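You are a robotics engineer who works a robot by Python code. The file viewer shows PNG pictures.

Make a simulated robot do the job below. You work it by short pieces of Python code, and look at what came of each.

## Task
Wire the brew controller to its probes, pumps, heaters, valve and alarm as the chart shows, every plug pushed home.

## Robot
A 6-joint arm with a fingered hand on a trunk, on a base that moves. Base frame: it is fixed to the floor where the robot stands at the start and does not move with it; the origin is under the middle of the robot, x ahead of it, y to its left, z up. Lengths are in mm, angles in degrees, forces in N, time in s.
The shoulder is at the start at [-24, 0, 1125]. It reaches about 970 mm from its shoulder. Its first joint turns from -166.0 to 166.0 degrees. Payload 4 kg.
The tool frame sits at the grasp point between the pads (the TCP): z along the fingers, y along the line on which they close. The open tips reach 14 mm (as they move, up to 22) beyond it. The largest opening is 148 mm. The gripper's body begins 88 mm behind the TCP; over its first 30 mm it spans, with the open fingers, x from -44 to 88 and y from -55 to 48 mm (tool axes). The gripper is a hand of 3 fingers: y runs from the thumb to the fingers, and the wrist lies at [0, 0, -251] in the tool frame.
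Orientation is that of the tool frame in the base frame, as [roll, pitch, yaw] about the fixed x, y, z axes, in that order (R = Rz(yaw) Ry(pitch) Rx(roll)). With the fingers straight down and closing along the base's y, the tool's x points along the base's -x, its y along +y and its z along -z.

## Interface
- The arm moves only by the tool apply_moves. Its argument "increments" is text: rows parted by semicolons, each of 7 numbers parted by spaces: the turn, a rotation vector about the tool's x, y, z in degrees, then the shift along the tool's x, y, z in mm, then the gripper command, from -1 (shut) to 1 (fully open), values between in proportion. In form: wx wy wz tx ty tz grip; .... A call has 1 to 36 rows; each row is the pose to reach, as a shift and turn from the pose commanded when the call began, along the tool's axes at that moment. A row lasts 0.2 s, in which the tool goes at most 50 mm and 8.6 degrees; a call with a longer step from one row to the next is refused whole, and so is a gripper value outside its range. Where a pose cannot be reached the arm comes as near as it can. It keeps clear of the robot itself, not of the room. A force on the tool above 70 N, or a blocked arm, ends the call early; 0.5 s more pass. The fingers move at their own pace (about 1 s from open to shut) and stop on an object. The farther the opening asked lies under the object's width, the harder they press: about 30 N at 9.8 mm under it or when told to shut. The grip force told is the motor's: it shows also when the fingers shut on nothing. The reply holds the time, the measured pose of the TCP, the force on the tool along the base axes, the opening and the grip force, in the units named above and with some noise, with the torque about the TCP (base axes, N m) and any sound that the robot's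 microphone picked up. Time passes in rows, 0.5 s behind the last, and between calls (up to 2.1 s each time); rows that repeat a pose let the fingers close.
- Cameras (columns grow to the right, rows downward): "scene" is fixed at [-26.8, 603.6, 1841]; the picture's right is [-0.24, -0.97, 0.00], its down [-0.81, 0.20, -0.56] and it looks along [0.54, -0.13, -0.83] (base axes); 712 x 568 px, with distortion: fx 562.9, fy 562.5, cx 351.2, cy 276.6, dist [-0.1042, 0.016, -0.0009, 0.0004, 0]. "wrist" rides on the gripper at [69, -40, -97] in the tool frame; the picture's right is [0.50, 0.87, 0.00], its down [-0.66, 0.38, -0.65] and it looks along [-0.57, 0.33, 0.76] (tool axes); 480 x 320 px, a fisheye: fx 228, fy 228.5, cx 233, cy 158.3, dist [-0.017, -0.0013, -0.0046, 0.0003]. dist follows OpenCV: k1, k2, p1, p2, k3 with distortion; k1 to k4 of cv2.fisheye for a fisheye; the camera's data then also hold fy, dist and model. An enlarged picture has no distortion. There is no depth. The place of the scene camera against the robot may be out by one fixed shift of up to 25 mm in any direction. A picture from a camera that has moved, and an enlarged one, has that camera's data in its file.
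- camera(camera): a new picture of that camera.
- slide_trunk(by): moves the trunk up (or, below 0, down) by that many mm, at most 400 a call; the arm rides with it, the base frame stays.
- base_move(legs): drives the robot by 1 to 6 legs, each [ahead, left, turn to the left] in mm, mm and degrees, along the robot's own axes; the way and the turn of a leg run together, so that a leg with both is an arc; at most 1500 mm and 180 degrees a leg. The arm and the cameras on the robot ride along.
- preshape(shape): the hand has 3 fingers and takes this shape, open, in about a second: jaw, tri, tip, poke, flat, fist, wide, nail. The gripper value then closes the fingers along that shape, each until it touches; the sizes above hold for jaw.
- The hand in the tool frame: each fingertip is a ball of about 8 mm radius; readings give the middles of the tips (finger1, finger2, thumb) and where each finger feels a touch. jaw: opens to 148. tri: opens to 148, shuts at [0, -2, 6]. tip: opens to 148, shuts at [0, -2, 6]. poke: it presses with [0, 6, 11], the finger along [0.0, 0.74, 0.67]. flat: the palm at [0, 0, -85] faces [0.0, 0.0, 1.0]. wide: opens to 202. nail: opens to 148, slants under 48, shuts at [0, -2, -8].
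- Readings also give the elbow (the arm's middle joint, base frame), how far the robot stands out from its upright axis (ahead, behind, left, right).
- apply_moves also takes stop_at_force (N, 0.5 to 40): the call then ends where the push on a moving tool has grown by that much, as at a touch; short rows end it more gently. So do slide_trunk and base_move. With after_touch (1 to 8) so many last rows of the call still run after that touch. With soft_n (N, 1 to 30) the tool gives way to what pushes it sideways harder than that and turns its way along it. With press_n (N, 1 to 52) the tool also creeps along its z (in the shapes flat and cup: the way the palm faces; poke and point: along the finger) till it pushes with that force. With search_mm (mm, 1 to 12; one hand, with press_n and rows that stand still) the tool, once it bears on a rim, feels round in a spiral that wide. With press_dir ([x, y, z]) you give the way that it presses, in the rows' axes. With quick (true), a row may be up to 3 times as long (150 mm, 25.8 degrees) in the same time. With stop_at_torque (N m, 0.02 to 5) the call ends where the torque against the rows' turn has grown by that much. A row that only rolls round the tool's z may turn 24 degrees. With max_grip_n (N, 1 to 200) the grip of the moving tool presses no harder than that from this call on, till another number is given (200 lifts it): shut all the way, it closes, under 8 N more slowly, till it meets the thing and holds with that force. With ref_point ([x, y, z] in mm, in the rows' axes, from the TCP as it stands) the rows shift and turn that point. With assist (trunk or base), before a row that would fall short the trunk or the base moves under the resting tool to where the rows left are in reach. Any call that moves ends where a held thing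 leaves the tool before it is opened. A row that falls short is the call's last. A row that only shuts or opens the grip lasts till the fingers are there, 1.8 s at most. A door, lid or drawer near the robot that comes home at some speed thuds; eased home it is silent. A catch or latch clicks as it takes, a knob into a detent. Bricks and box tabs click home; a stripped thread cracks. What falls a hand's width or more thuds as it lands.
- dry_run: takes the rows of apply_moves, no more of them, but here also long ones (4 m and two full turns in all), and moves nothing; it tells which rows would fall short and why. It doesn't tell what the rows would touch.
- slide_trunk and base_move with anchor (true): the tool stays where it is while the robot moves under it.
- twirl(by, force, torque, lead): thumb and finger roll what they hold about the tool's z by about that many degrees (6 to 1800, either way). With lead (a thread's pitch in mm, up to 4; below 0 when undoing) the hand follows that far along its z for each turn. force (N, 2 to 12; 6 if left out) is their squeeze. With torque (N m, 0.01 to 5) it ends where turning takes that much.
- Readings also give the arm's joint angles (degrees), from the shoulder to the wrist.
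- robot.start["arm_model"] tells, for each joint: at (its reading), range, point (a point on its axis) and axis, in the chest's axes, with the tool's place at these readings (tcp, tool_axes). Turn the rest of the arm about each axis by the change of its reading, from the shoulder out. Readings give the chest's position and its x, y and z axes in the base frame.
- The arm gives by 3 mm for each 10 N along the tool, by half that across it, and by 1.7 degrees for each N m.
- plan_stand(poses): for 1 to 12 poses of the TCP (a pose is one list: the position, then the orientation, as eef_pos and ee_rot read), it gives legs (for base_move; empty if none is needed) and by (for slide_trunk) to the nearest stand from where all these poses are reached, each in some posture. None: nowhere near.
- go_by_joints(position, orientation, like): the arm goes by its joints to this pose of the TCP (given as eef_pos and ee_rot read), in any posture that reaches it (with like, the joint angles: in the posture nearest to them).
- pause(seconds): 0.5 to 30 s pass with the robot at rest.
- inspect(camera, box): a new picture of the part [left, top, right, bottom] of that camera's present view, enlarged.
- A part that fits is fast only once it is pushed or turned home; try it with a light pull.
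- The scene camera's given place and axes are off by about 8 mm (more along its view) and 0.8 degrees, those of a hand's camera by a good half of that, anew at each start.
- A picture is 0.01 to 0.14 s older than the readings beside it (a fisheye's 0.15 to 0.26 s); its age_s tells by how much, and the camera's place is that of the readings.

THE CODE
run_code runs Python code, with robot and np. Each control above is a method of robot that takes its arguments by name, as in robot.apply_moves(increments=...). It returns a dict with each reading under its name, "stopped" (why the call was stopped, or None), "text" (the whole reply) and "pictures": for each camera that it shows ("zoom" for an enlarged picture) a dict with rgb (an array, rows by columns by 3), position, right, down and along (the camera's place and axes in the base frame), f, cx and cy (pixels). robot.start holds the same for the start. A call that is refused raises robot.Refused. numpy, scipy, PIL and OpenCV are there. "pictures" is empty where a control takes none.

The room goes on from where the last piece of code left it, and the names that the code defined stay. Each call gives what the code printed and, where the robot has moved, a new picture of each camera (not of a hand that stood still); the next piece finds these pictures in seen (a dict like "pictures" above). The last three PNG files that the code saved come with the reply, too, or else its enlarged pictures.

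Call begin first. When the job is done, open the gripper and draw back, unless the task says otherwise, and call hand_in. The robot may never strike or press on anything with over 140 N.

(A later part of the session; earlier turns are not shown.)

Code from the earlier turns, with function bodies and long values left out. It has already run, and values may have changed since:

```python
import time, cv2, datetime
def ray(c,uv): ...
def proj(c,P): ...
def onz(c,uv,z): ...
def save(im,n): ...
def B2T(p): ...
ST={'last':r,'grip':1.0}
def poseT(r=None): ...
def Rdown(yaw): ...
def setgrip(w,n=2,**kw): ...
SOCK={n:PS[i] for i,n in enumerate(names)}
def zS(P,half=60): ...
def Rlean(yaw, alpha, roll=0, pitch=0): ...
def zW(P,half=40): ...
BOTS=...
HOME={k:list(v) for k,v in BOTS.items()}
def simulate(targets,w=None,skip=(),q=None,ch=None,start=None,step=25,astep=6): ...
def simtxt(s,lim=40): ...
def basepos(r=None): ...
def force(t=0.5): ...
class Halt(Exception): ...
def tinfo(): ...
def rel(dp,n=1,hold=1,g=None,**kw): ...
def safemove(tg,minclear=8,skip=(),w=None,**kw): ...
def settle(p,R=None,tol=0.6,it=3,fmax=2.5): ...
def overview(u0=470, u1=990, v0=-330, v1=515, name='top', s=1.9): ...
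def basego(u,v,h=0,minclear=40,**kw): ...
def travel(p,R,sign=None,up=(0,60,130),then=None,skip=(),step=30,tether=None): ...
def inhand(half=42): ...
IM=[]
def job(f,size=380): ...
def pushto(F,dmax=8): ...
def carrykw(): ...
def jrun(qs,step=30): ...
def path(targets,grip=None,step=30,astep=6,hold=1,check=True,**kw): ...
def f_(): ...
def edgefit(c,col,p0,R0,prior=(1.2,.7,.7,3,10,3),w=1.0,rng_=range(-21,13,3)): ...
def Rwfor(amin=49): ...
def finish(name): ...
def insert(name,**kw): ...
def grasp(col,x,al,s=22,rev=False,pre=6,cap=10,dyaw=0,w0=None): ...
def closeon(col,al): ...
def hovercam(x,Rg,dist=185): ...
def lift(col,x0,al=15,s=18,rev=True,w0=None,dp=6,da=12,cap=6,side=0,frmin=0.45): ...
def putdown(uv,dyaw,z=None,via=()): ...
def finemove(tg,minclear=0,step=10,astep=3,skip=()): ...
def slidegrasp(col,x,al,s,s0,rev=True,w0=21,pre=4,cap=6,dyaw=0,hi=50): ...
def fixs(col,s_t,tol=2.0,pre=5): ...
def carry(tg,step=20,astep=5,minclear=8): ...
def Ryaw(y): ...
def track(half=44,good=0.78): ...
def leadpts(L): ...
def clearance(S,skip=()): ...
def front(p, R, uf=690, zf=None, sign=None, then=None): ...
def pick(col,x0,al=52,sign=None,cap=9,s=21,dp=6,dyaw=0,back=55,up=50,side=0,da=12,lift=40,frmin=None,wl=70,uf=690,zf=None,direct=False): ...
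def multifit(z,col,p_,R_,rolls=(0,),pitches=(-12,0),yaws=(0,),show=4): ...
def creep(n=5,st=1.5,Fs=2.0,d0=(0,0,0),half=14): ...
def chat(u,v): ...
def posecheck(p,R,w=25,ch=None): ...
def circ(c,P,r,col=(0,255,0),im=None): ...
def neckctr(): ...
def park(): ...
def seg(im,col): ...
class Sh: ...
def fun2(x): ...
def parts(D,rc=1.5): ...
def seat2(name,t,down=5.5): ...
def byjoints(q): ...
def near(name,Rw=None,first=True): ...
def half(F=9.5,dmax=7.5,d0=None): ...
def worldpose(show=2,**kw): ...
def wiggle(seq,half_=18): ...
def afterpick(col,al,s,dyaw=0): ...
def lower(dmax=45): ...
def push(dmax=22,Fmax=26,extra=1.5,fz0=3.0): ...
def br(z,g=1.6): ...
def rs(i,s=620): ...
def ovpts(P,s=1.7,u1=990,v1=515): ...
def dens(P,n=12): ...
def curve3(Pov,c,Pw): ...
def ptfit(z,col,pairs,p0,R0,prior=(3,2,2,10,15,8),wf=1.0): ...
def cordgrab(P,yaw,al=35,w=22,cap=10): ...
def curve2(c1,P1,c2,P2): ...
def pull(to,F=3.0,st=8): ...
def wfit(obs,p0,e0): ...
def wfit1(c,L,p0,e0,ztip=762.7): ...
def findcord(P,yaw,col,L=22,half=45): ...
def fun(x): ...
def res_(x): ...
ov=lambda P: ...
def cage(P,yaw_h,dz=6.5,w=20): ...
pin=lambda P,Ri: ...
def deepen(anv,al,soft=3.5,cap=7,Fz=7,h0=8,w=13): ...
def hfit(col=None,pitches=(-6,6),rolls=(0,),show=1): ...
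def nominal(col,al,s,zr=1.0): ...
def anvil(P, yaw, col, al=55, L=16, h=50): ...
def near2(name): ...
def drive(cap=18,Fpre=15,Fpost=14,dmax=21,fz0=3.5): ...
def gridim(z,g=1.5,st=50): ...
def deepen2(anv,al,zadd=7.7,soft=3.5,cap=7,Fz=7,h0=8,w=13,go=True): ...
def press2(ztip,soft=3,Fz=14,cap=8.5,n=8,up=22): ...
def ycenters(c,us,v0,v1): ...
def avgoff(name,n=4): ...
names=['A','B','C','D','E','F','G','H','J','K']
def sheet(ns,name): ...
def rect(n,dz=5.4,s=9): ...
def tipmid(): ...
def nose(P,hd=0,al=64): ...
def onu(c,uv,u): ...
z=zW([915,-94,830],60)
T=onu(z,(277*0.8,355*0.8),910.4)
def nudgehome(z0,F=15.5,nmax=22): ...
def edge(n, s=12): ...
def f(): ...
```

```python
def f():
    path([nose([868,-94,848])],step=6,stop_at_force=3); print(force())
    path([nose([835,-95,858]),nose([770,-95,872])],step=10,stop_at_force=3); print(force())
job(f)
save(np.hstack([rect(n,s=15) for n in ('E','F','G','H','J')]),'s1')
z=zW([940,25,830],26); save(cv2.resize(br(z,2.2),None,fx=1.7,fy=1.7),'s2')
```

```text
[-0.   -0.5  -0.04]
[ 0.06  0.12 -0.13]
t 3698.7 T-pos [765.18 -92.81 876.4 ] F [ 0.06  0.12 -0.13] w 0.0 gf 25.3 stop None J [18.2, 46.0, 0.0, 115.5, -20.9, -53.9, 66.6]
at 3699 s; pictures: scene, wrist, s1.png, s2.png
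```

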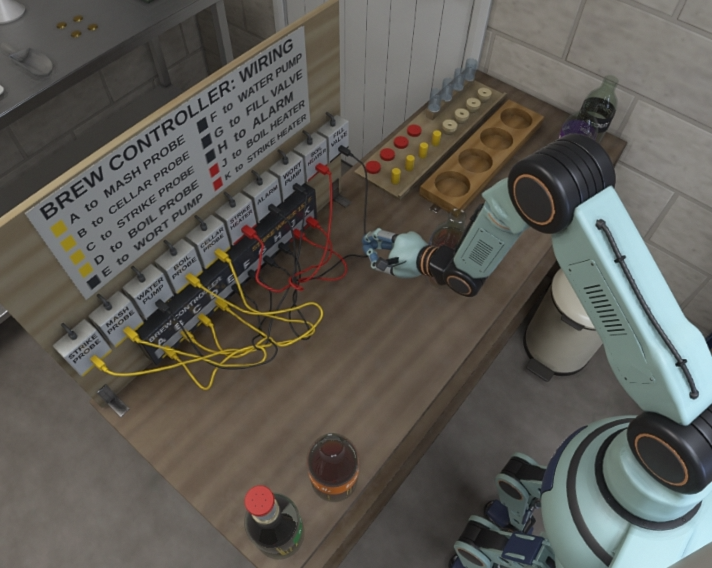

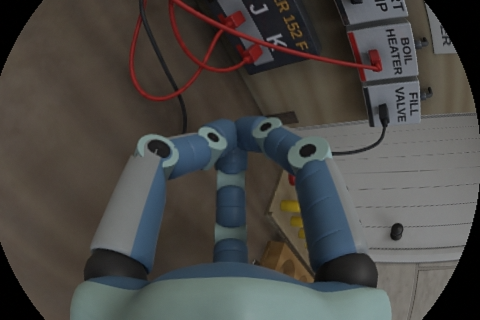

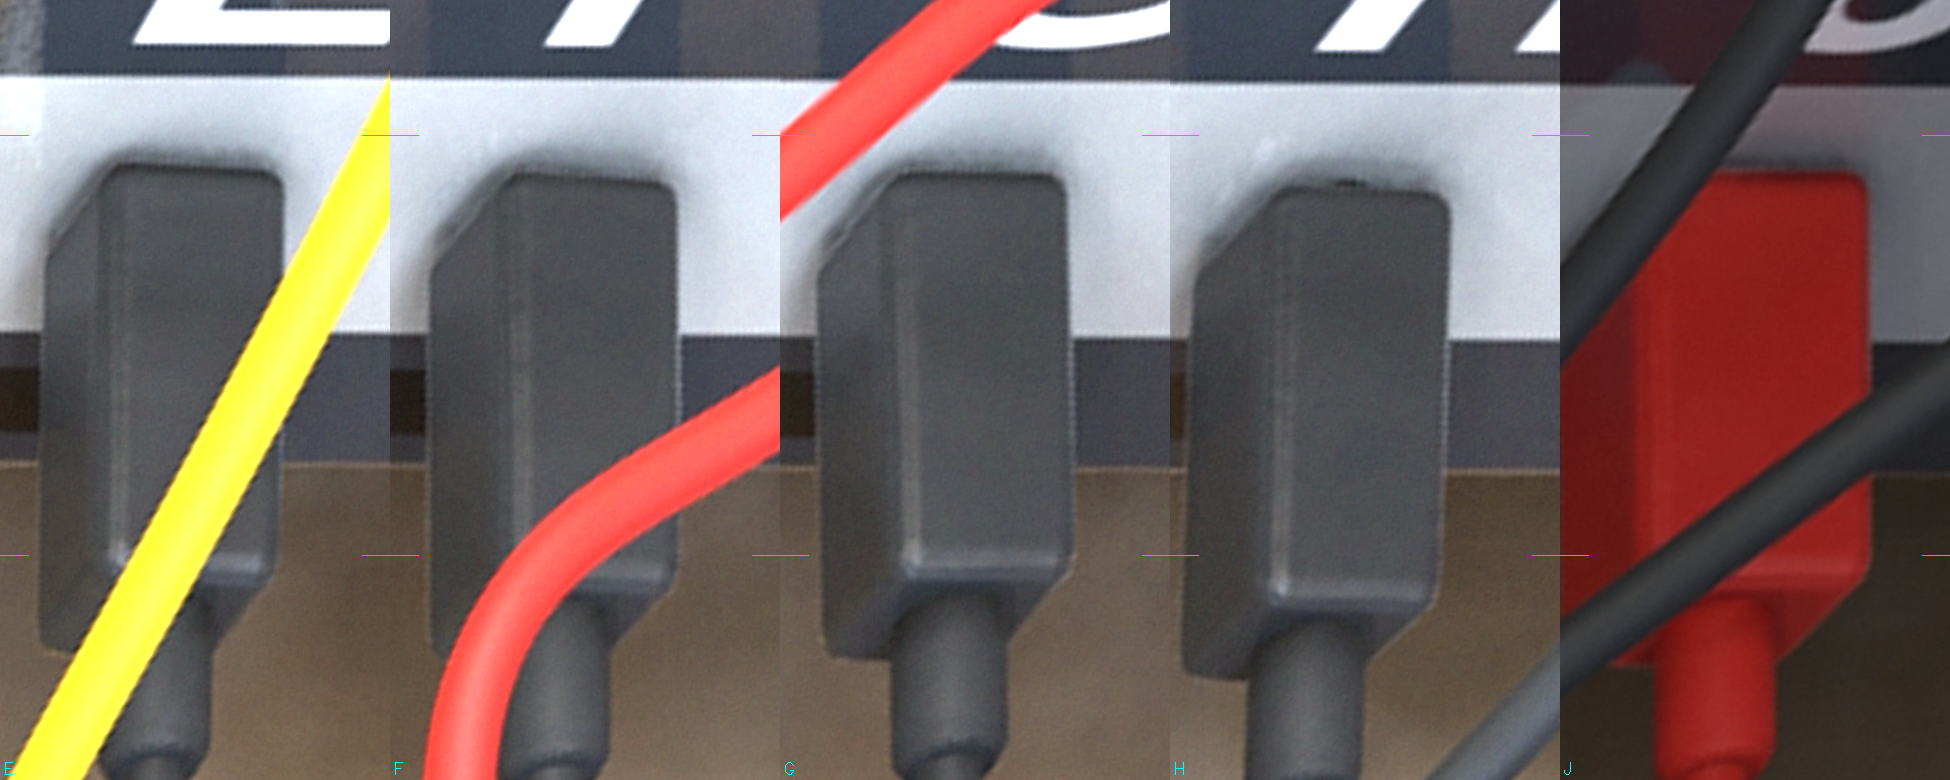

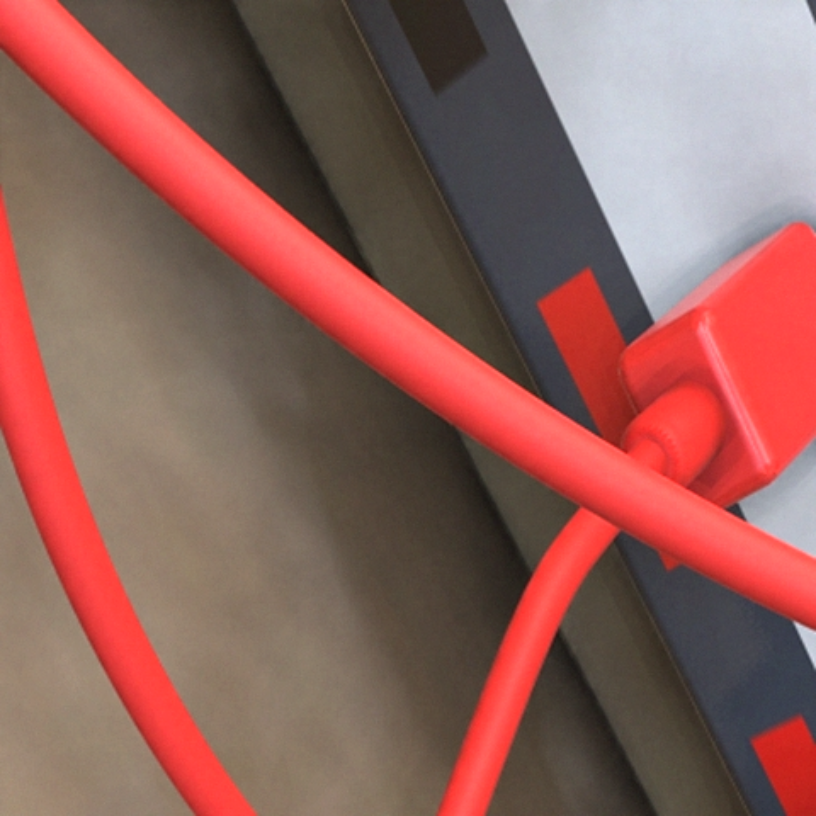

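```python
def f():
    ST['noleads']=True
    try:
        W=[nose([790,-55,856],15,66),nose([835,-35,848],15,66),nose([870,-12,843],15,66),nose([890,-2,834],15,66)]
        print(simtxt(simulate(W)))
        for w in W[:3]:
            safemove([w],step=6,minclear=5,stop_at_force=2.5); print(tipmid().round(0),force().round(1))
            if np.linalg.norm(poseT()[0]-w[0])>6: break
        IM.append(br(inhand(110),1.6)); IM.append(br(zS([870,0,860],50),1.5))
    finally: ST['noleads']=False
job(f,650)
```

```text
q [ 11.  60.   0.  88. -35. -45.  77.] err 0.0 jump 6 marg 34 clear {'wheat': 27, 'pH': 6, 'pG': 34, 'pJ': 23}
[790. -55. 855.] [ 0.3 -0.1  0.1]
[837. -36. 849.] [-0.3 -0.1  0.3]
[869. -11. 842.] [ 0.1 -0.5 -0.1]
t 3707.1 T-pos [864.81 -11.5  845.4 ] F [ 0.09 -0.52 -0.1 ] w 0.0 gf 25.3 stop None J [12.5, 56.9, 0.0, 93.3, -35.1, -47.3, 75.5]
at 3707 s; pictures: scene, wrist, a.png
```

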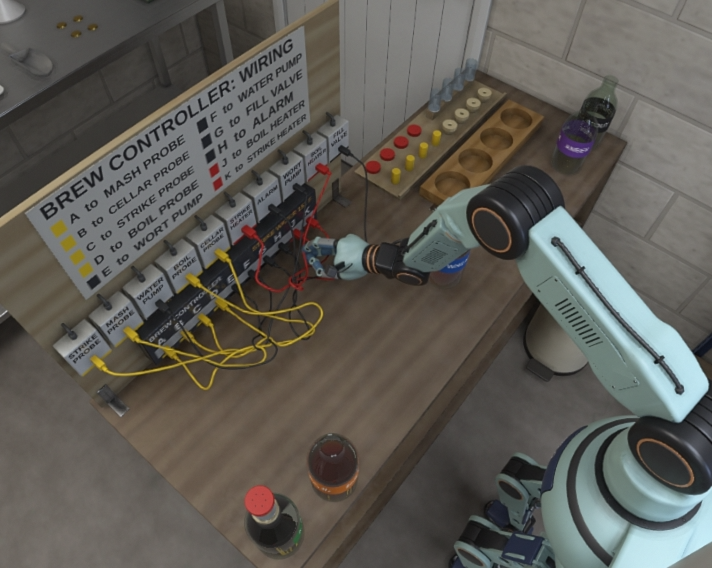

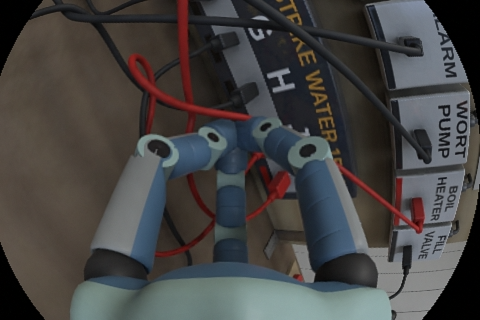

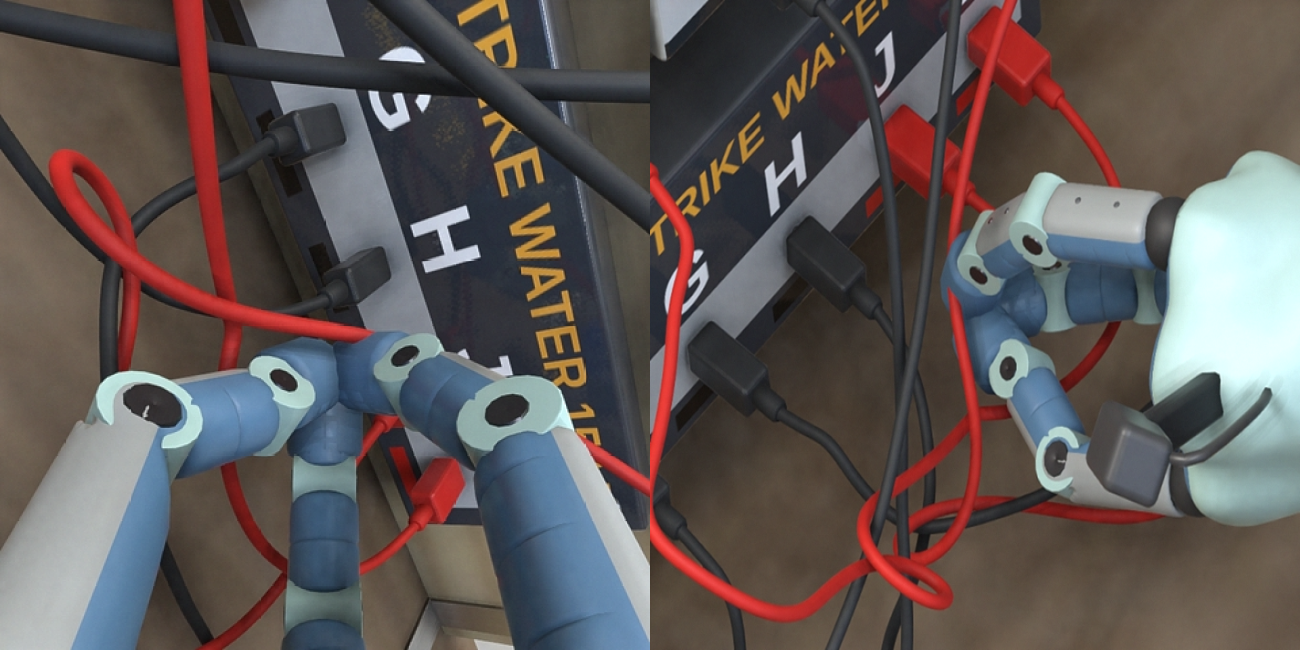

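```python
z=inhand(110); T=onu(z,(331*480/650,297*480/650),909.8); print(T)
ST['T']=np.array([910,np.clip(T[1],-3,4),np.clip(T[2],825,830)])
def f():
    T=ST['T']
    path([nose([891,T[1]-1,T[2]+5],12,66)],step=5,stop_at_force=2.5); print(force(),tipmid()); tinfo()
    IM.append(br(inhand(70),1.8)); IM.append(br(zS([905,2,850],30),1.6))
job(f,600)
```

```text
[909.8    1.53 829.77]
[-0.09 -0.62  0.11] [891.29  -0.13 835.69]
   z 839.3 F [-0.09 -0.62  0.11] tipz [844.5 835.1 836.2] r [8.5 4.6 2.7] w 0.0 gf 25.4 []
t 3709.3 T-pos [887.15  -0.09 839.3 ] F [-0.09 -0.62  0.11] w 0.0 gf 25.4 stop None J [9.9, 59.0, 0.0, 89.2, -29.6, -44.5, 74.0]
at 3709 s; pictures: scene, wrist, a.png
```

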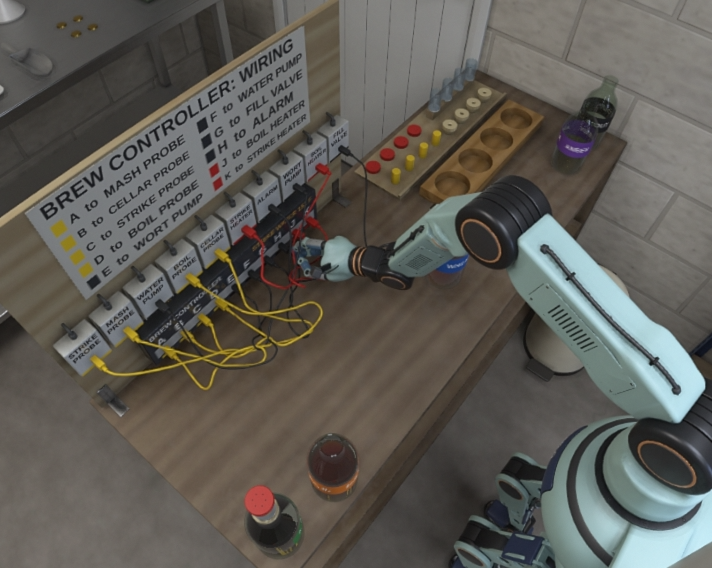

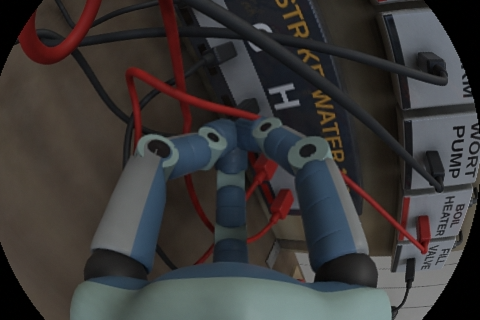

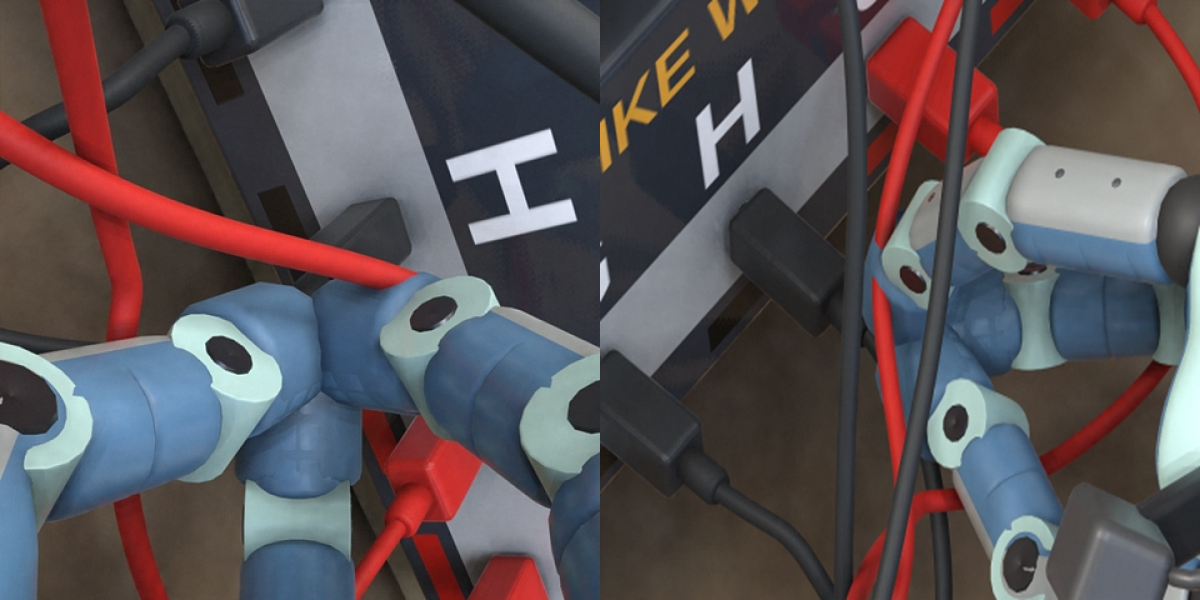

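```python
def f():
    print(edge('H')); rel([3,1,828.5-tipmid()[2]],n=2,hold=3)
    for k in range(16):
        r=rel([1.7,0,0],hold=3); F=B2T(r['mean force']); print(tipmid().round(1),F.round(1),r.get('heard'),edge('H') if F[0]<-3 else '')
        if F[0]<-18 or abs(F[2])>8 or abs(F[1])>6: break
    IM.append(br(inhand(60),1.8)); rel([-20,0,3],n=5,hold=2); print(edge('H')); IM.append(br(inhand(60),1.8))
job(f,520)
save(np.hstack([rect(n,s=15) for n in ('G','H')]),'s1')
```

```text
946.08
[895.2   0.7 828.2] [-1.1 -0.2  0.4] None 
[897.3   1.6 828.2] [-1.6 -0.4  1. ] None 
[897.6   1.4 829.1] [-2.7 -0.4  0.3] None 
[897.2   1.8 828.1] [-4.7 -0.7  0.2] None 945.92
[902.2   2.8 827.9] [-5.8 -0.5  0.3] None 945.92
[901.7   1.7 825. ] [-6.7 -0.3  0.3] None 945.83
[902.4   1.7 825.1] [-9.8 -0.   0.2] None 945.83
[901.9   2.5 825.9] [-11.9  -0.7   0.1] None 946.0
[903.7   1.8 826.6] [-13.1  -0.8   0.3] None 945.42
[903.9   2.2 826.5] [-17.6  -1.7   0.3] None 945.42
[904.5   2.3 826.7] [-20.5  -1.5   0.3] None 945.5
945.83
t 3725.0 T-pos [887.83   1.78 837.4 ] F [-0.35 -0.35  0.25] w 0.0 gf 15.2 stop None J [9.5, 59.5, 0.0, 88.7, -28.5, -44.5, 73.3]
at 3725 s; pictures: scene, wrist, a.png, s1.png
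```

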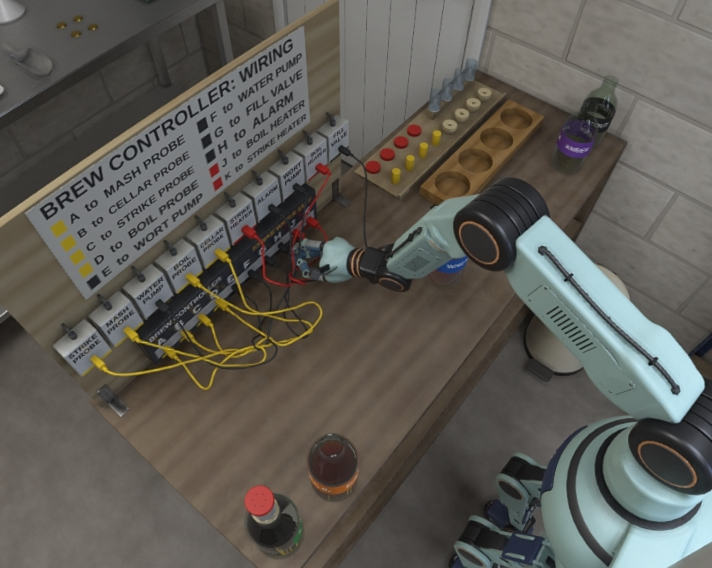

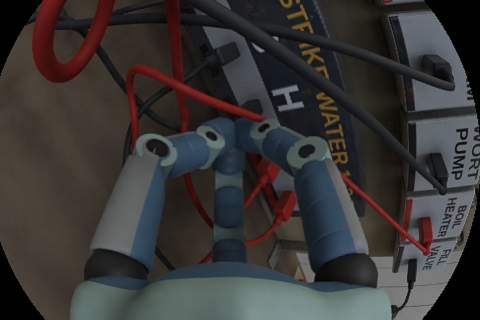

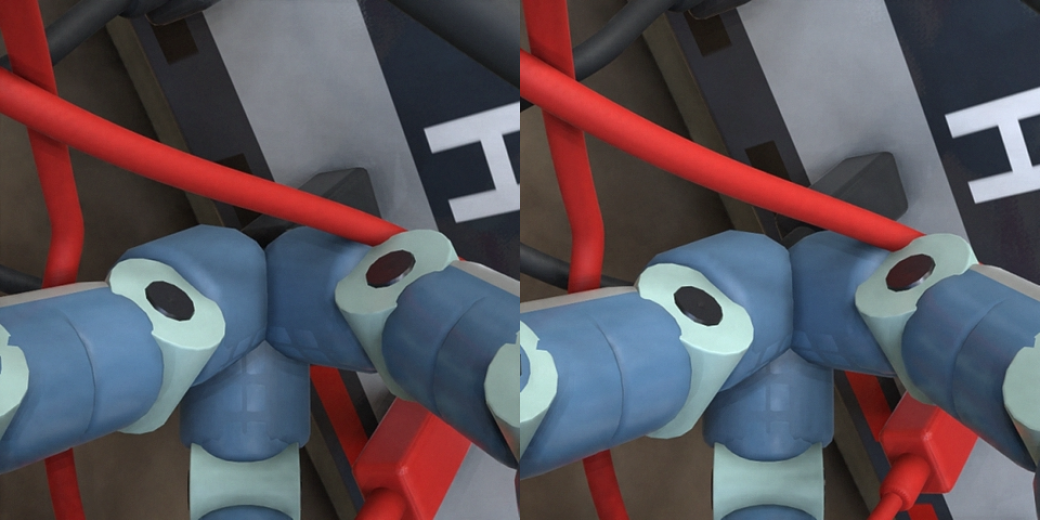

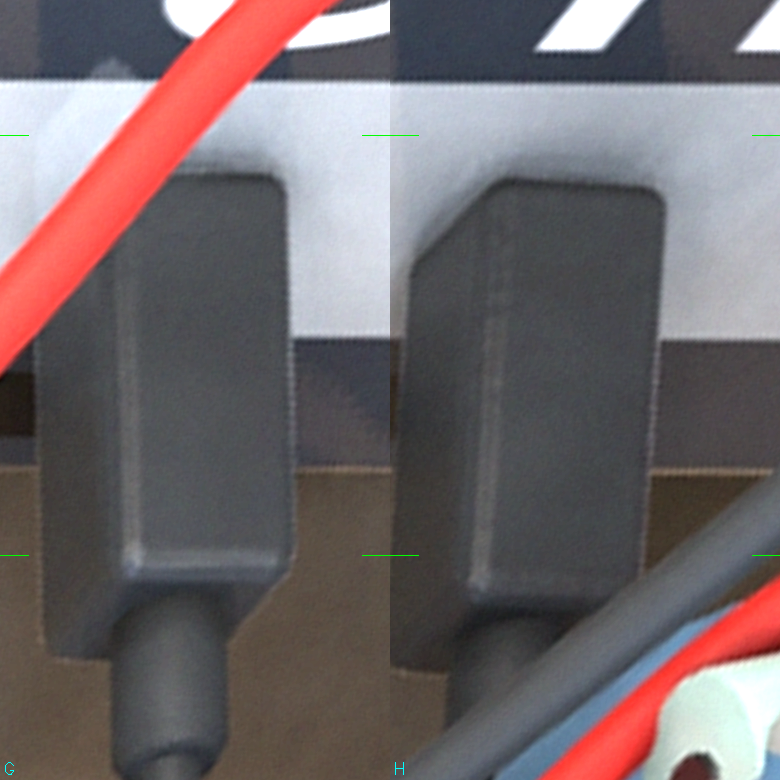

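```python
def f():
    ST['noleads']=True
    try:
        for w in [nose([870,-12,843],15,66),nose([835,-35,848],15,66),nose([790,-55,856],15,66),nose([745,-55,880],5,64)]:
            safemove([w],step=6,minclear=3,stop_at_force=2.5); print(tipmid().round(0),force().round(1))
            if np.linalg.norm(poseT()[0]-w[0])>6: raise Halt('stopped')
    finally: ST['noleads']=False
    safemove([(np.array([700,-40,1000.]),Rlean(0,62))],step=20); park()
job(f,650)
overview(470,990,-330,515,'top'); sheet(names,'s1')
print(HOME)
```

```text
[871. -13. 842.] [-0.4 -0.1 -0. ]
[835. -36. 849.] [0.3 0.1 0.1]
[788. -57. 856.] [0.1 0.5 0.2]
[746. -55. 881.] [-0.1 -0.1  0. ]
t 3741.0 T-pos [ 641.83 -388.62 1169.6 ] F [-1.28  0.47 -0.2 ] w 0.0 gf 25.2 stop None J [50.6, 14.1, 0.0, 108.6, -70.5, -26.4, 121.9]
{'lager': [597.9, 161.2, 760, 1035], 'pale': [853.0, -123.0, 760, 964], 'wheat': [637.6, -209, 760, 967], 'amber': [585, -735, 760, 1000], 'stout': [570, -880, 760, 1000]}
at 3741 s; pictures: scene, wrist, top.png, s1.png
```

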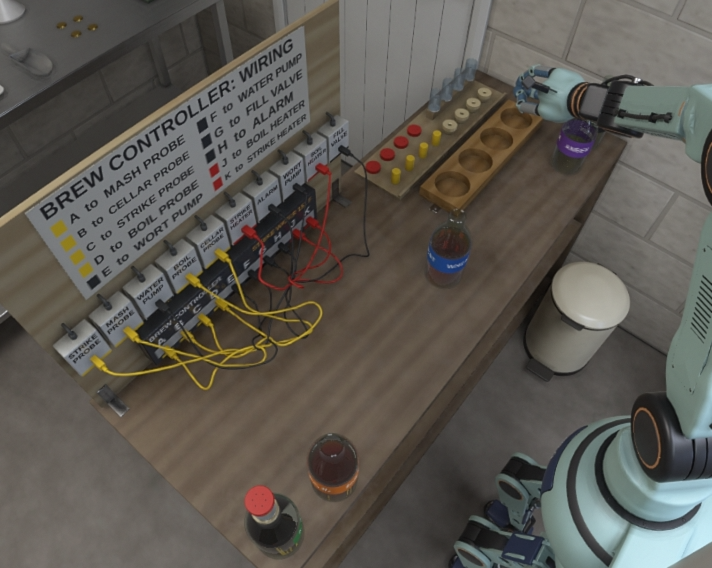

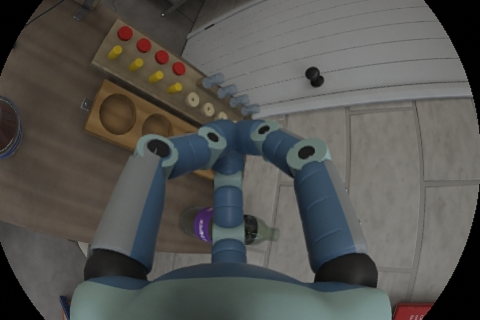

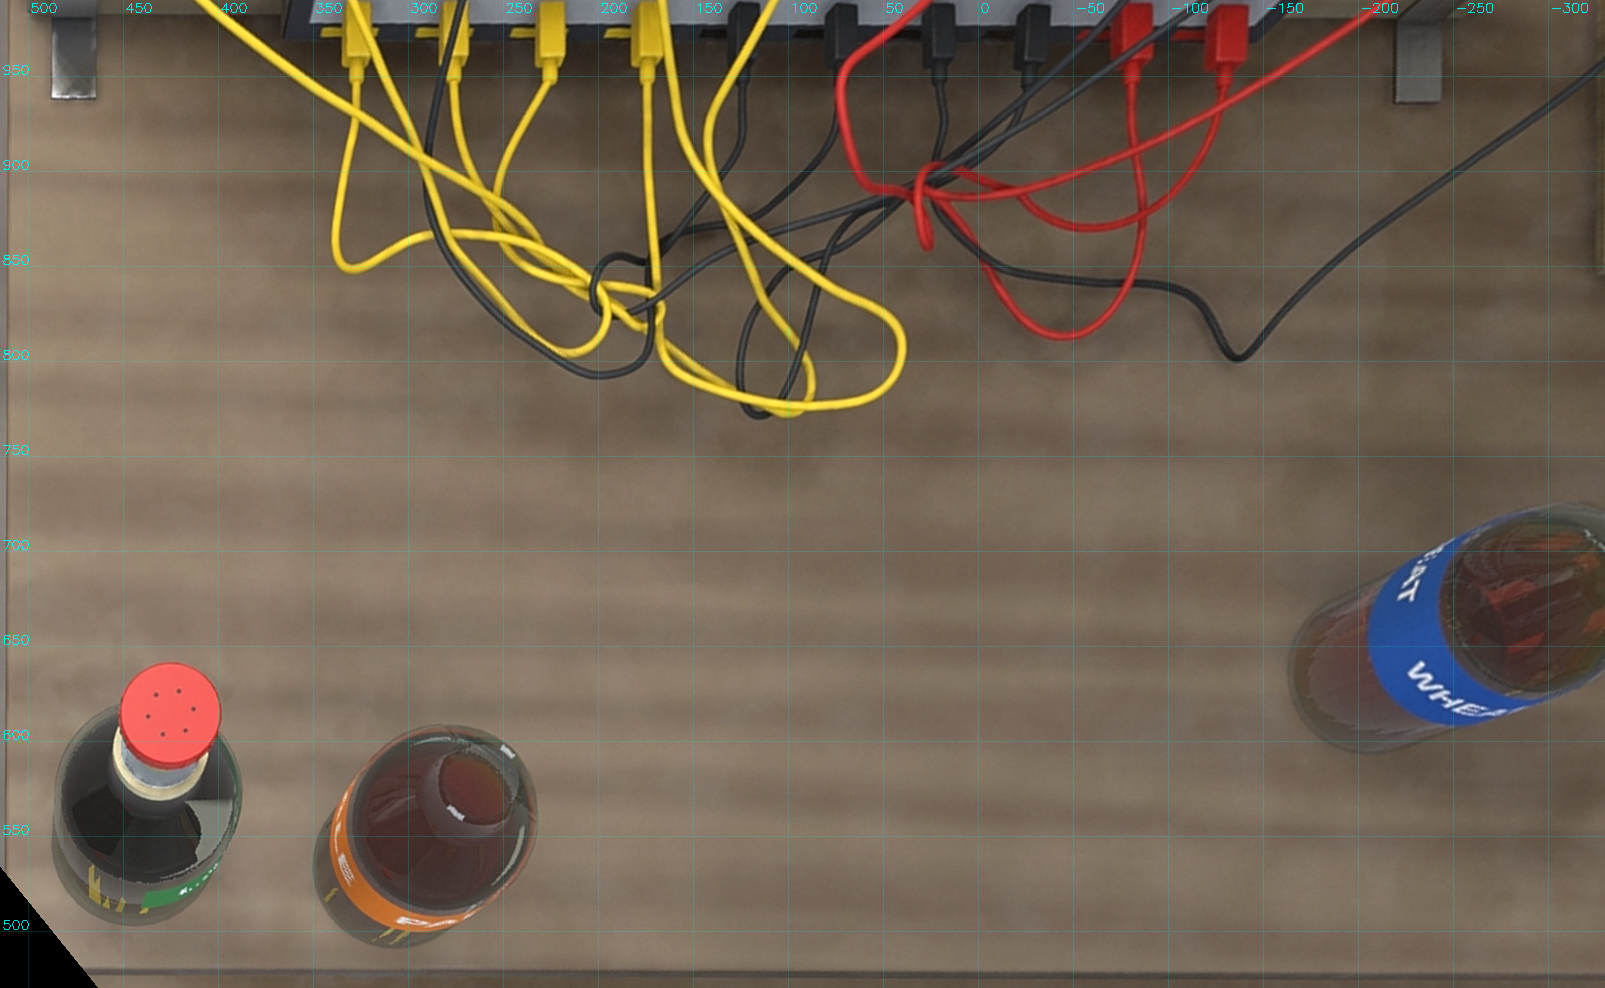

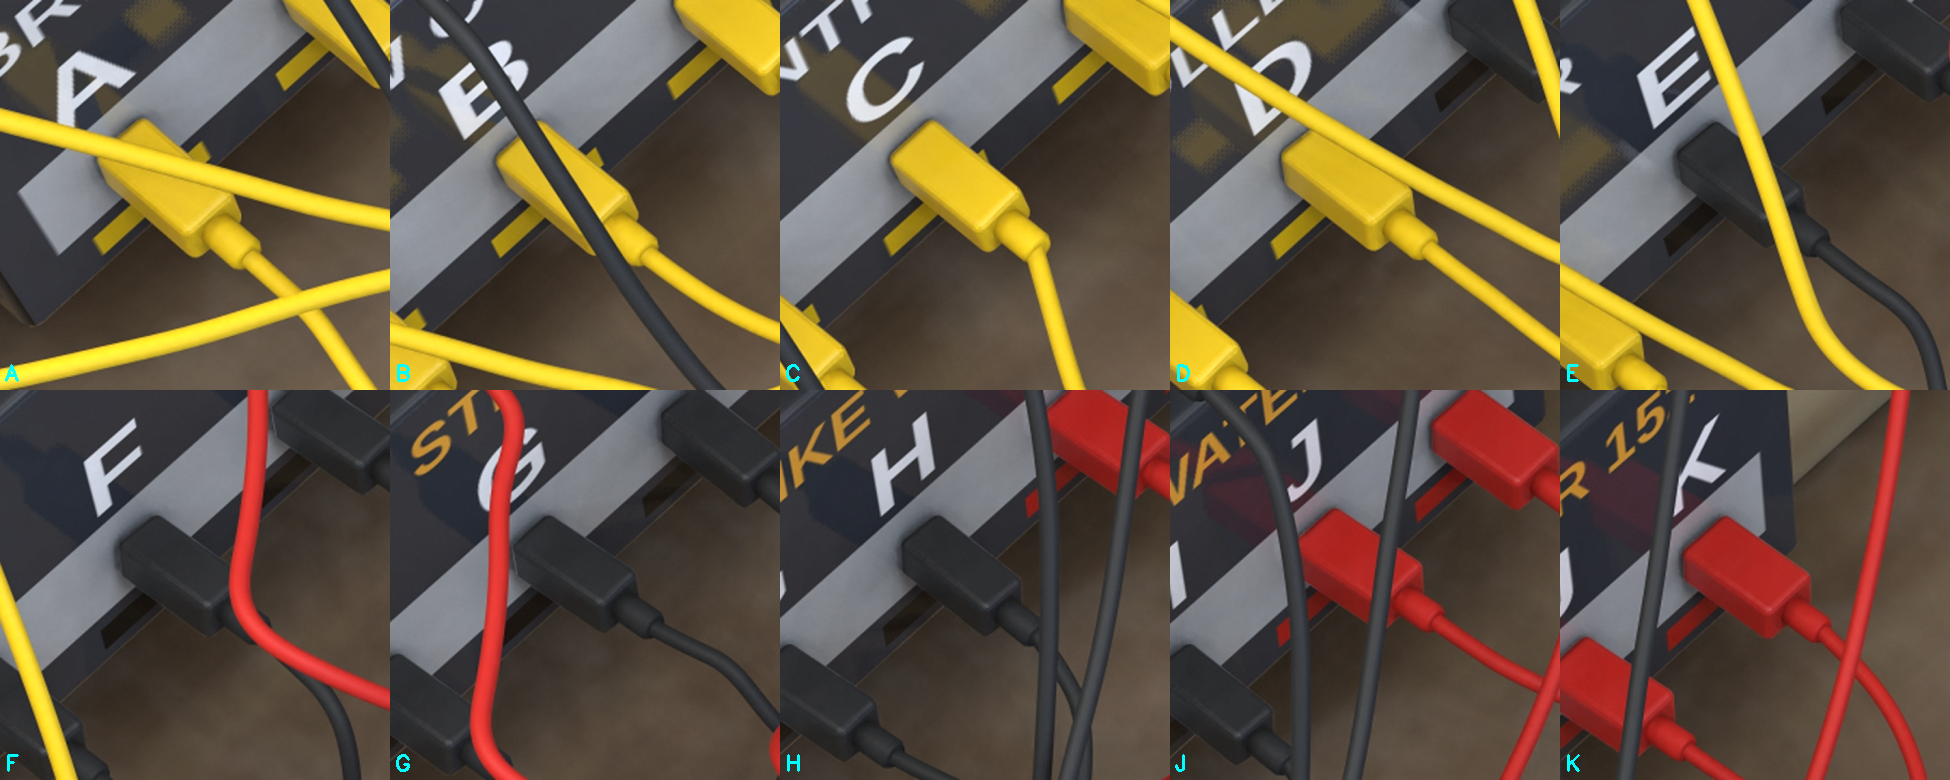

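```python
r=robot.inspect(camera='scene',box=[20,20,360,380]); im=br(r['pictures']['zoom'],1.3); save(cv2.resize(im,None,fx=1.6,fy=1.6,interpolation=cv2.INTER_CUBIC),'s1')
save(cv2.resize(robot.start['pictures']['scene']['rgb'],None,fx=1.6,fy=1.6,interpolation=cv2.INTER_CUBIC),'s2')
print(basepos(), ST['last'].get('shape'))
for bu,bv in ((158,40),(190,40),(190,0)):
    print(bu,bv)
    for P in ([534.8,308.7,951],[534.8,308.7,1060],[700,20,1000],[818,-130,951],[818,-130,1055]):
        print('  ',P,posecheck(np.array(P,float),Rdown(0),w=80,ch=chat(bu,bv)))
```

```text
[157.65  40.15   0.8 ] tip
158 40
   [534.8, 308.7, 951] [([-34, 24, 0, 108, -6, 42, 39], {'lager': 44, 'pale': 16})]
   [534.8, 308.7, 1060] [([-35, 14, 0, 102, -5, 58, 38], {})]
   [700, 20, 1000] [([3, 29, 0, 86, 0, 57, -2], {})]
   [818, -130, 951] [([15, 59, 0, 37, 2, 77, -15], {'Lfill': 36})]
   [818, -130, 1055] []
190 40
   [534.8, 308.7, 951] [([-37, 21, 0, 113, -7, 40, 42], {'lager': 44, 'pale': 16})]
   [534.8, 308.7, 1060] [([-38, 11, 0, 107, -6, 56, 41], {})]
   [700, 20, 1000] [([3, 24, 0, 94, 0, 54, -3], {})]
   [818, -130, 951] [([16, 50, 0, 54, 2, 68, -16], {'Lfill': 36})]
   [818, -130, 1055] [([16, 46, 0, 44, 2, 82, -16], {})]
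190 0
   [534.8, 308.7, 951] [([-41, 24, 0, 108, -7, 42, 46], {'lager': 44, 'pale': 16})]
   [534.8, 308.7, 1060] [([-42, 15, 0, 102, -6, 58, 45], {})]
   [700, 20, 1000] [([-2, 24, 0, 94, 0, 54, 2], {})]
   [818, -130, 951] [([12, 48, 0, 58, 2, 66, -12], {'Lfill': 36})]
   [818, -130, 1055] [([12, 44, 0, 49, 2, 80, -12], {})]
at 3741 s; pictures: s1.png, s2.png
```

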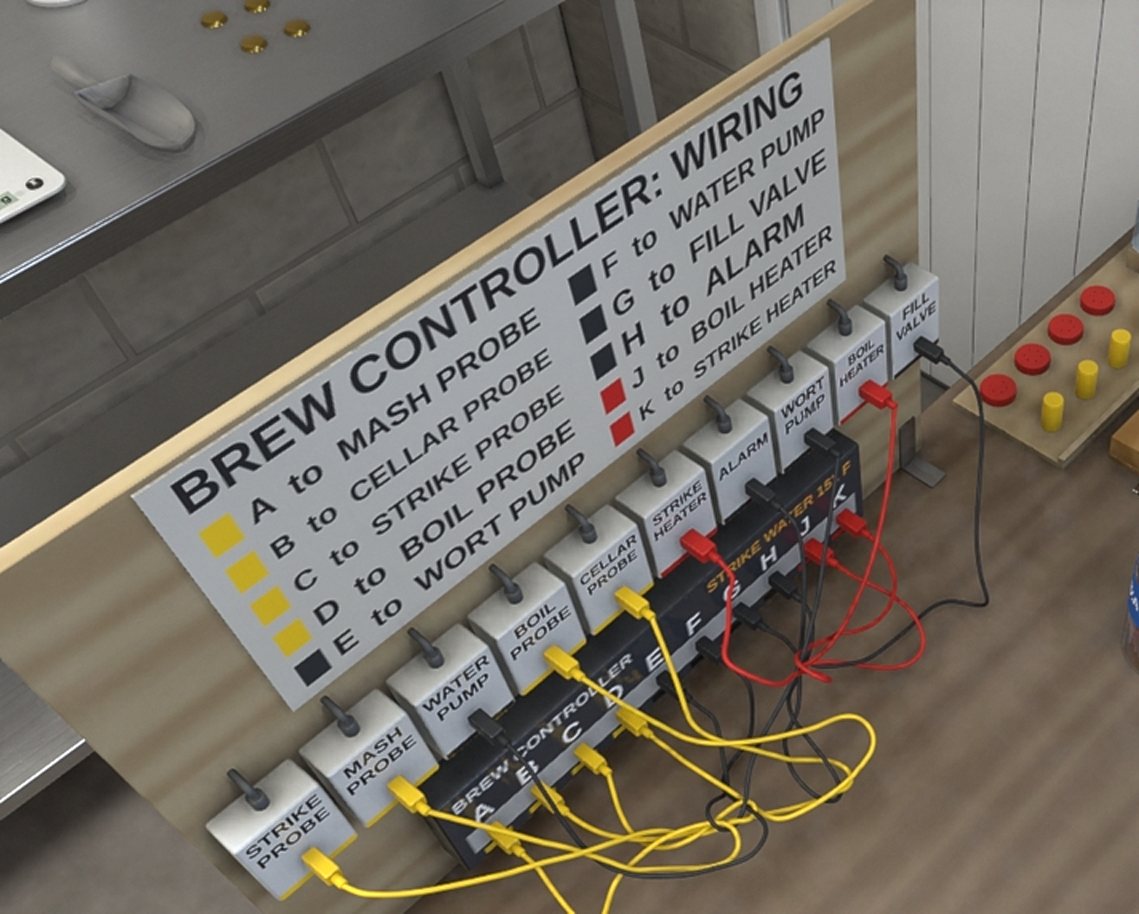

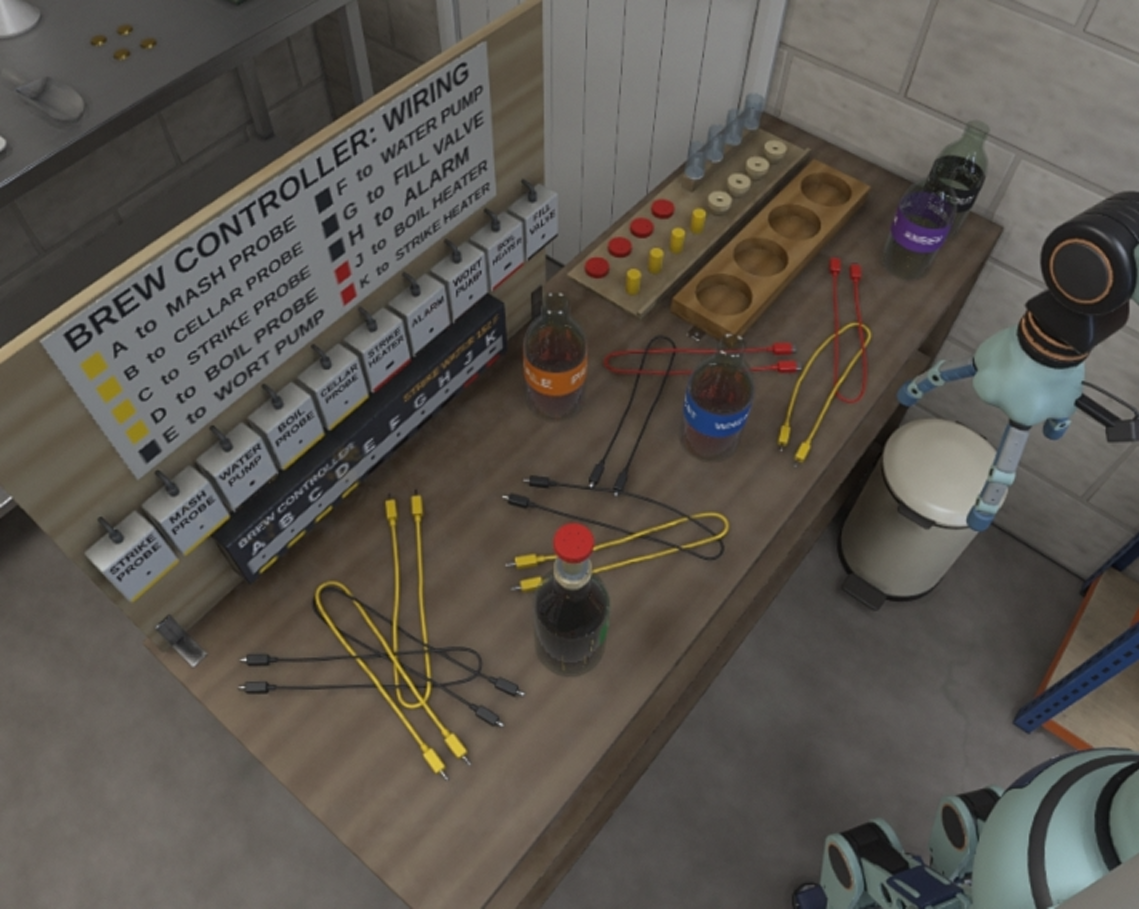

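```python
def f():
    basego(190,10); setgrip(80,4,max_grip_n=200)
    P=np.r_[BOTS['pale'][:2],1040.]
    travel(P,Rdown(0),sign=1,then=[(np.r_[P[:2],955],Rdown(0))]); force()
    z=zW(np.r_[P[:2],966],70); im=br(z,1.4)
    for zz,rr in ((966,17),):
        for q in proj(z,np.c_[P[0]+rr*np.cos(np.arange(0,6.28,0.3)),P[1]+rr*np.sin(np.arange(0,6.28,0.3)),np.full(21,zz)]): cv2.circle(im,(int(q[0]),int(q[1])),2,(0,255,0),-1)
    IM.append(im)
job(f,600)
```

```text
base [192.04  10.03   0.5 ] None
t 3754.2 T-pos [ 534.83  309.64 1041.1 ] F [-0.14 -0.09  0.12] w 79.6 gf 0.1 stop None J [-40.6, 15.3, 0.0, 104.4, -6.1, 54.5, 44.2]
at 3754 s; pictures: scene, wrist, a.png
```

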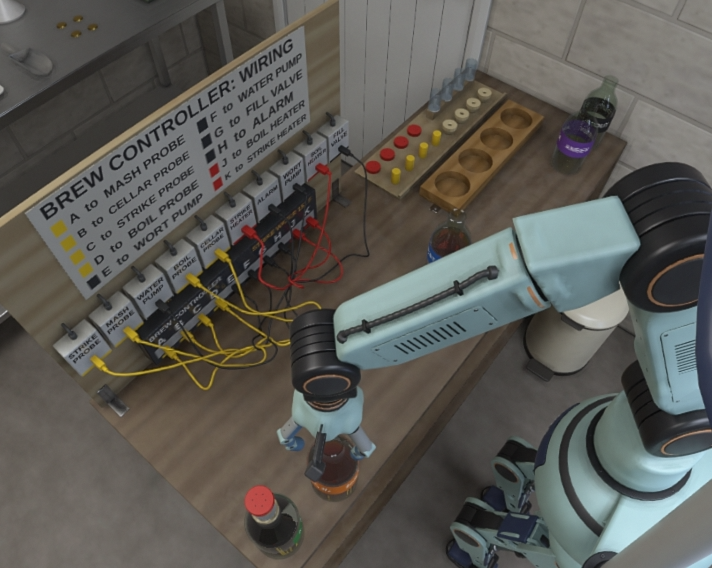

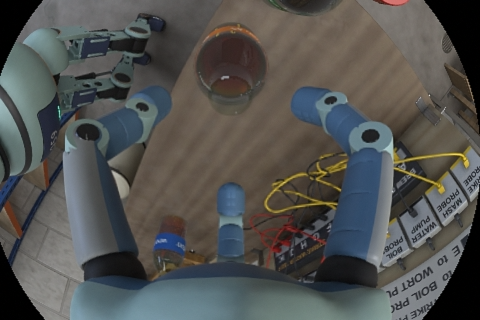

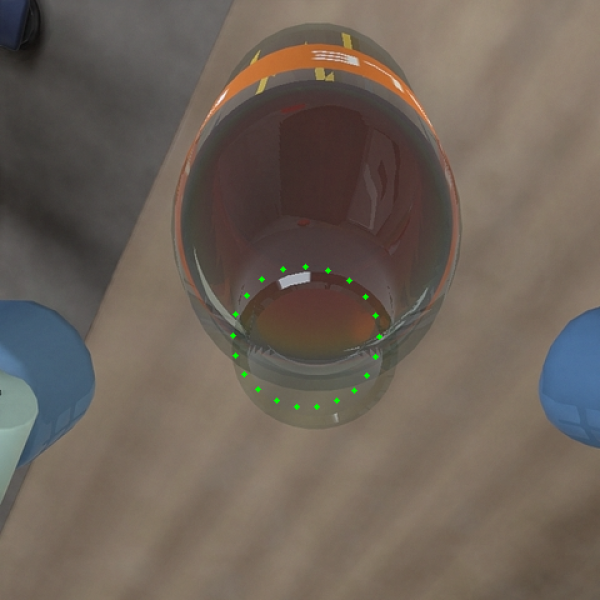

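```python
z=zW(np.r_[BOTS['pale'][:2],966],70); C=onz(z,np.array([316,350])*0.8,966); print(C)
def grabneck(C,zt,skip):
    safemove([(np.r_[C[:2],zt+30],Rdown(0))],step=14,skip=skip); settle(np.r_[C[:2],zt+30],Rdown(0))
    path([(np.r_[C[:2],zt],Rdown(0))],step=8,stop_at_force=4); tinfo()
    for w in (56,46,40,36):
        setgrip(w,3,max_grip_n=200); F=force(); print(w,F.round(1),ST['last']['grip_width'],ST['last']['grip_force'],[t is not None for t in ST['last']['touch']])
        if np.hypot(F[0],F[1])>1.5: rel(np.r_[np.clip(F[:2]*0.4,-2,2),0],hold=2)
    setgrip(0,5); force(); tinfo(); print(neckctr())
def f():
    grabneck((C+np.r_[BOTS['pale'][:2],966])/2,951,('pale',)); IM.append(br(inhand(100),1.4))
job(f,600)
```

```text
[537.91 307.99 966.  ]
   z 950.6 F [ 0.14  0.02 -0.5 ] tipz [944.1 945.  944.5] r [47.4 47.3 47.9] w 79.6 gf 0.1 []
t 3761.4 T-pos [535.83 309.14 951.  ] F [ 0.55 -0.03 -0.42] w 56.1 gf 0.2 stop None J [-39.4, 23.5, 0.0, 108.6, -7.1, 42.6, 44.8]
Traceback (most recent call last):
  File "code452", line 11, in <module>
    job(f,600)
    ~~~^^^^^^^
  File "code93", line 51, in job
    try: f()
         ~^^
  File "code452", line 10, in f
    grabneck((C+np.r_[BOTS['pale'][:2],966])/2,951,('pale',)); IM.append(br(inhand(100),1.4))
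    ~~~~~~~~^^^^^^^^^^^^^^^^^^^^^^^^^^^^^^^^^^^^^^^^^^^^^^^^^
  File "code452", line 6, in grabneck
    setgrip(w,3,max_grip_n=200); F=force(); print(w,F.round(1),ST['last']['grip_width'],ST['last']['grip_force'],[t is not None for t in ST['last']['touch']])
                                                                                                                                         ~~~~~~~~~~^^^^^^^^^
KeyError: 'touch'
at 3761 s; pictures: scene, wrist, 4809_zoom.png
```

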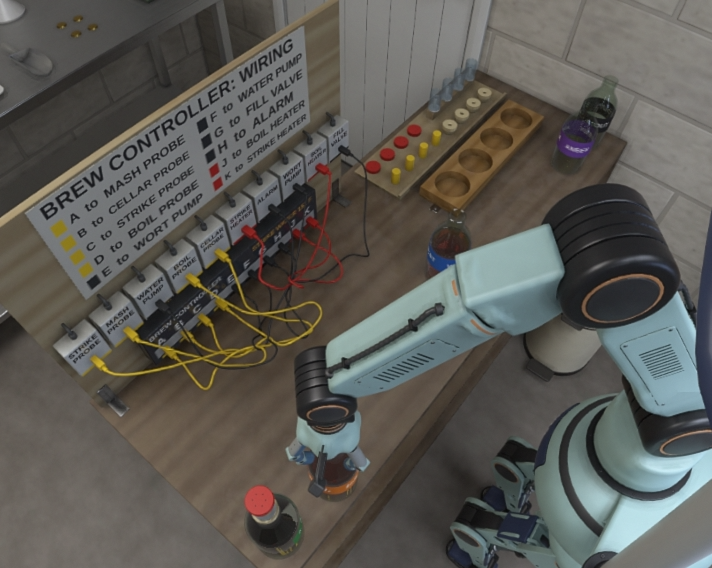

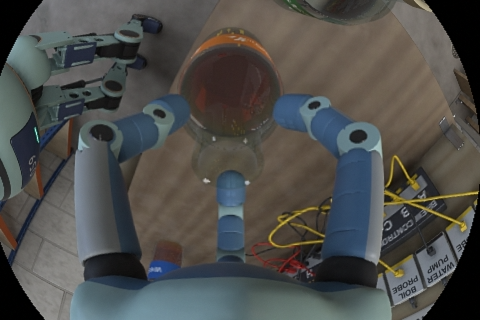

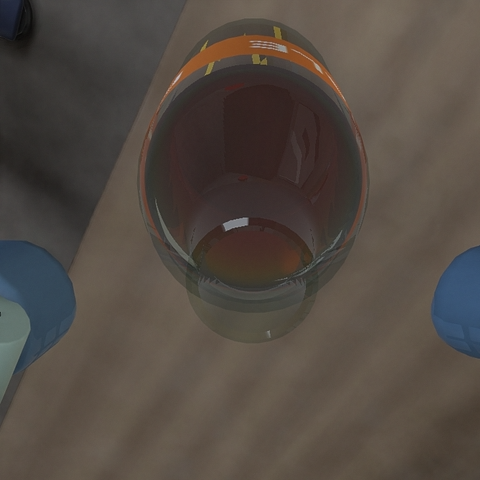

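```python
def closeneck(ws=(46,40,36)):
    for w in ws:
        setgrip(w,3,max_grip_n=200); F=force(); print(w,F.round(1),ST['last']['grip_width'],ST['last']['grip_force'],[t is not None for t in ST['last'].get('touch') or []])
        if np.hypot(F[0],F[1])>1.5: rel(np.r_[np.clip(F[:2]*0.4,-2,2),0],hold=2)
    setgrip(0,5); force(); tinfo(); print(neckctr())
def f():
    closeneck(); rel([0,0,8],n=4,hold=3); print(force()); rel([0,0,14],n=4,hold=3); print(force()); tinfo(); IM.append(br(inhand(100),1.4))
job(f,600)
```

```text
46 [-0.3  0.3  0.2] 46.2 0.0 []
40 [-0.3  0.3  0.2] 39.0 0.0 []
36 [-1.7 -0.2  0.2] 37.9 3.8 [True, True, True]
   z 950.7 F [-0.33 -0.54 -3.11] tipz [945.1 946.  946.1] r [21.7 23.5 23.7] w 35.8 gf 30.1 [(0, [-1.2, -2.8, 0.3], np.float64(945.4)), (1, [-2.0, 5.2, -0.0], np.float64(946.0)), (2, [5.3, 0.0, -0.5], np.float64(945.6))]
(array([534.71, 307.45]), np.float64(22.981962736256694))
[-0.31  0.26 -9.86]
[ 0.43 -0.06 -9.77]
   z 973.4 F [ 0.43 -0.06 -9.77] tipz [968.1 968.7 968.8] r [22.1 23.5 23.7] w 35.8 gf 30.4 [(0, [-2.9, -2.7, -0.1], np.float64(968.0)), (1, [-2.0, 6.0, -0.1], np.float64(968.6)), (2, [5.1, -0.6, -0.0], np.float64(968.8))]
t 3774.7 T-pos [534.72 310.48 973.4 ] F [ 0.43 -0.06 -9.77] w 35.8 gf 30.4 stop None J [-39.8, 21.1, 0.0, 108.0, -6.8, 45.6, 44.7]
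at 3775 s; pictures: scene, wrist, a.png
```

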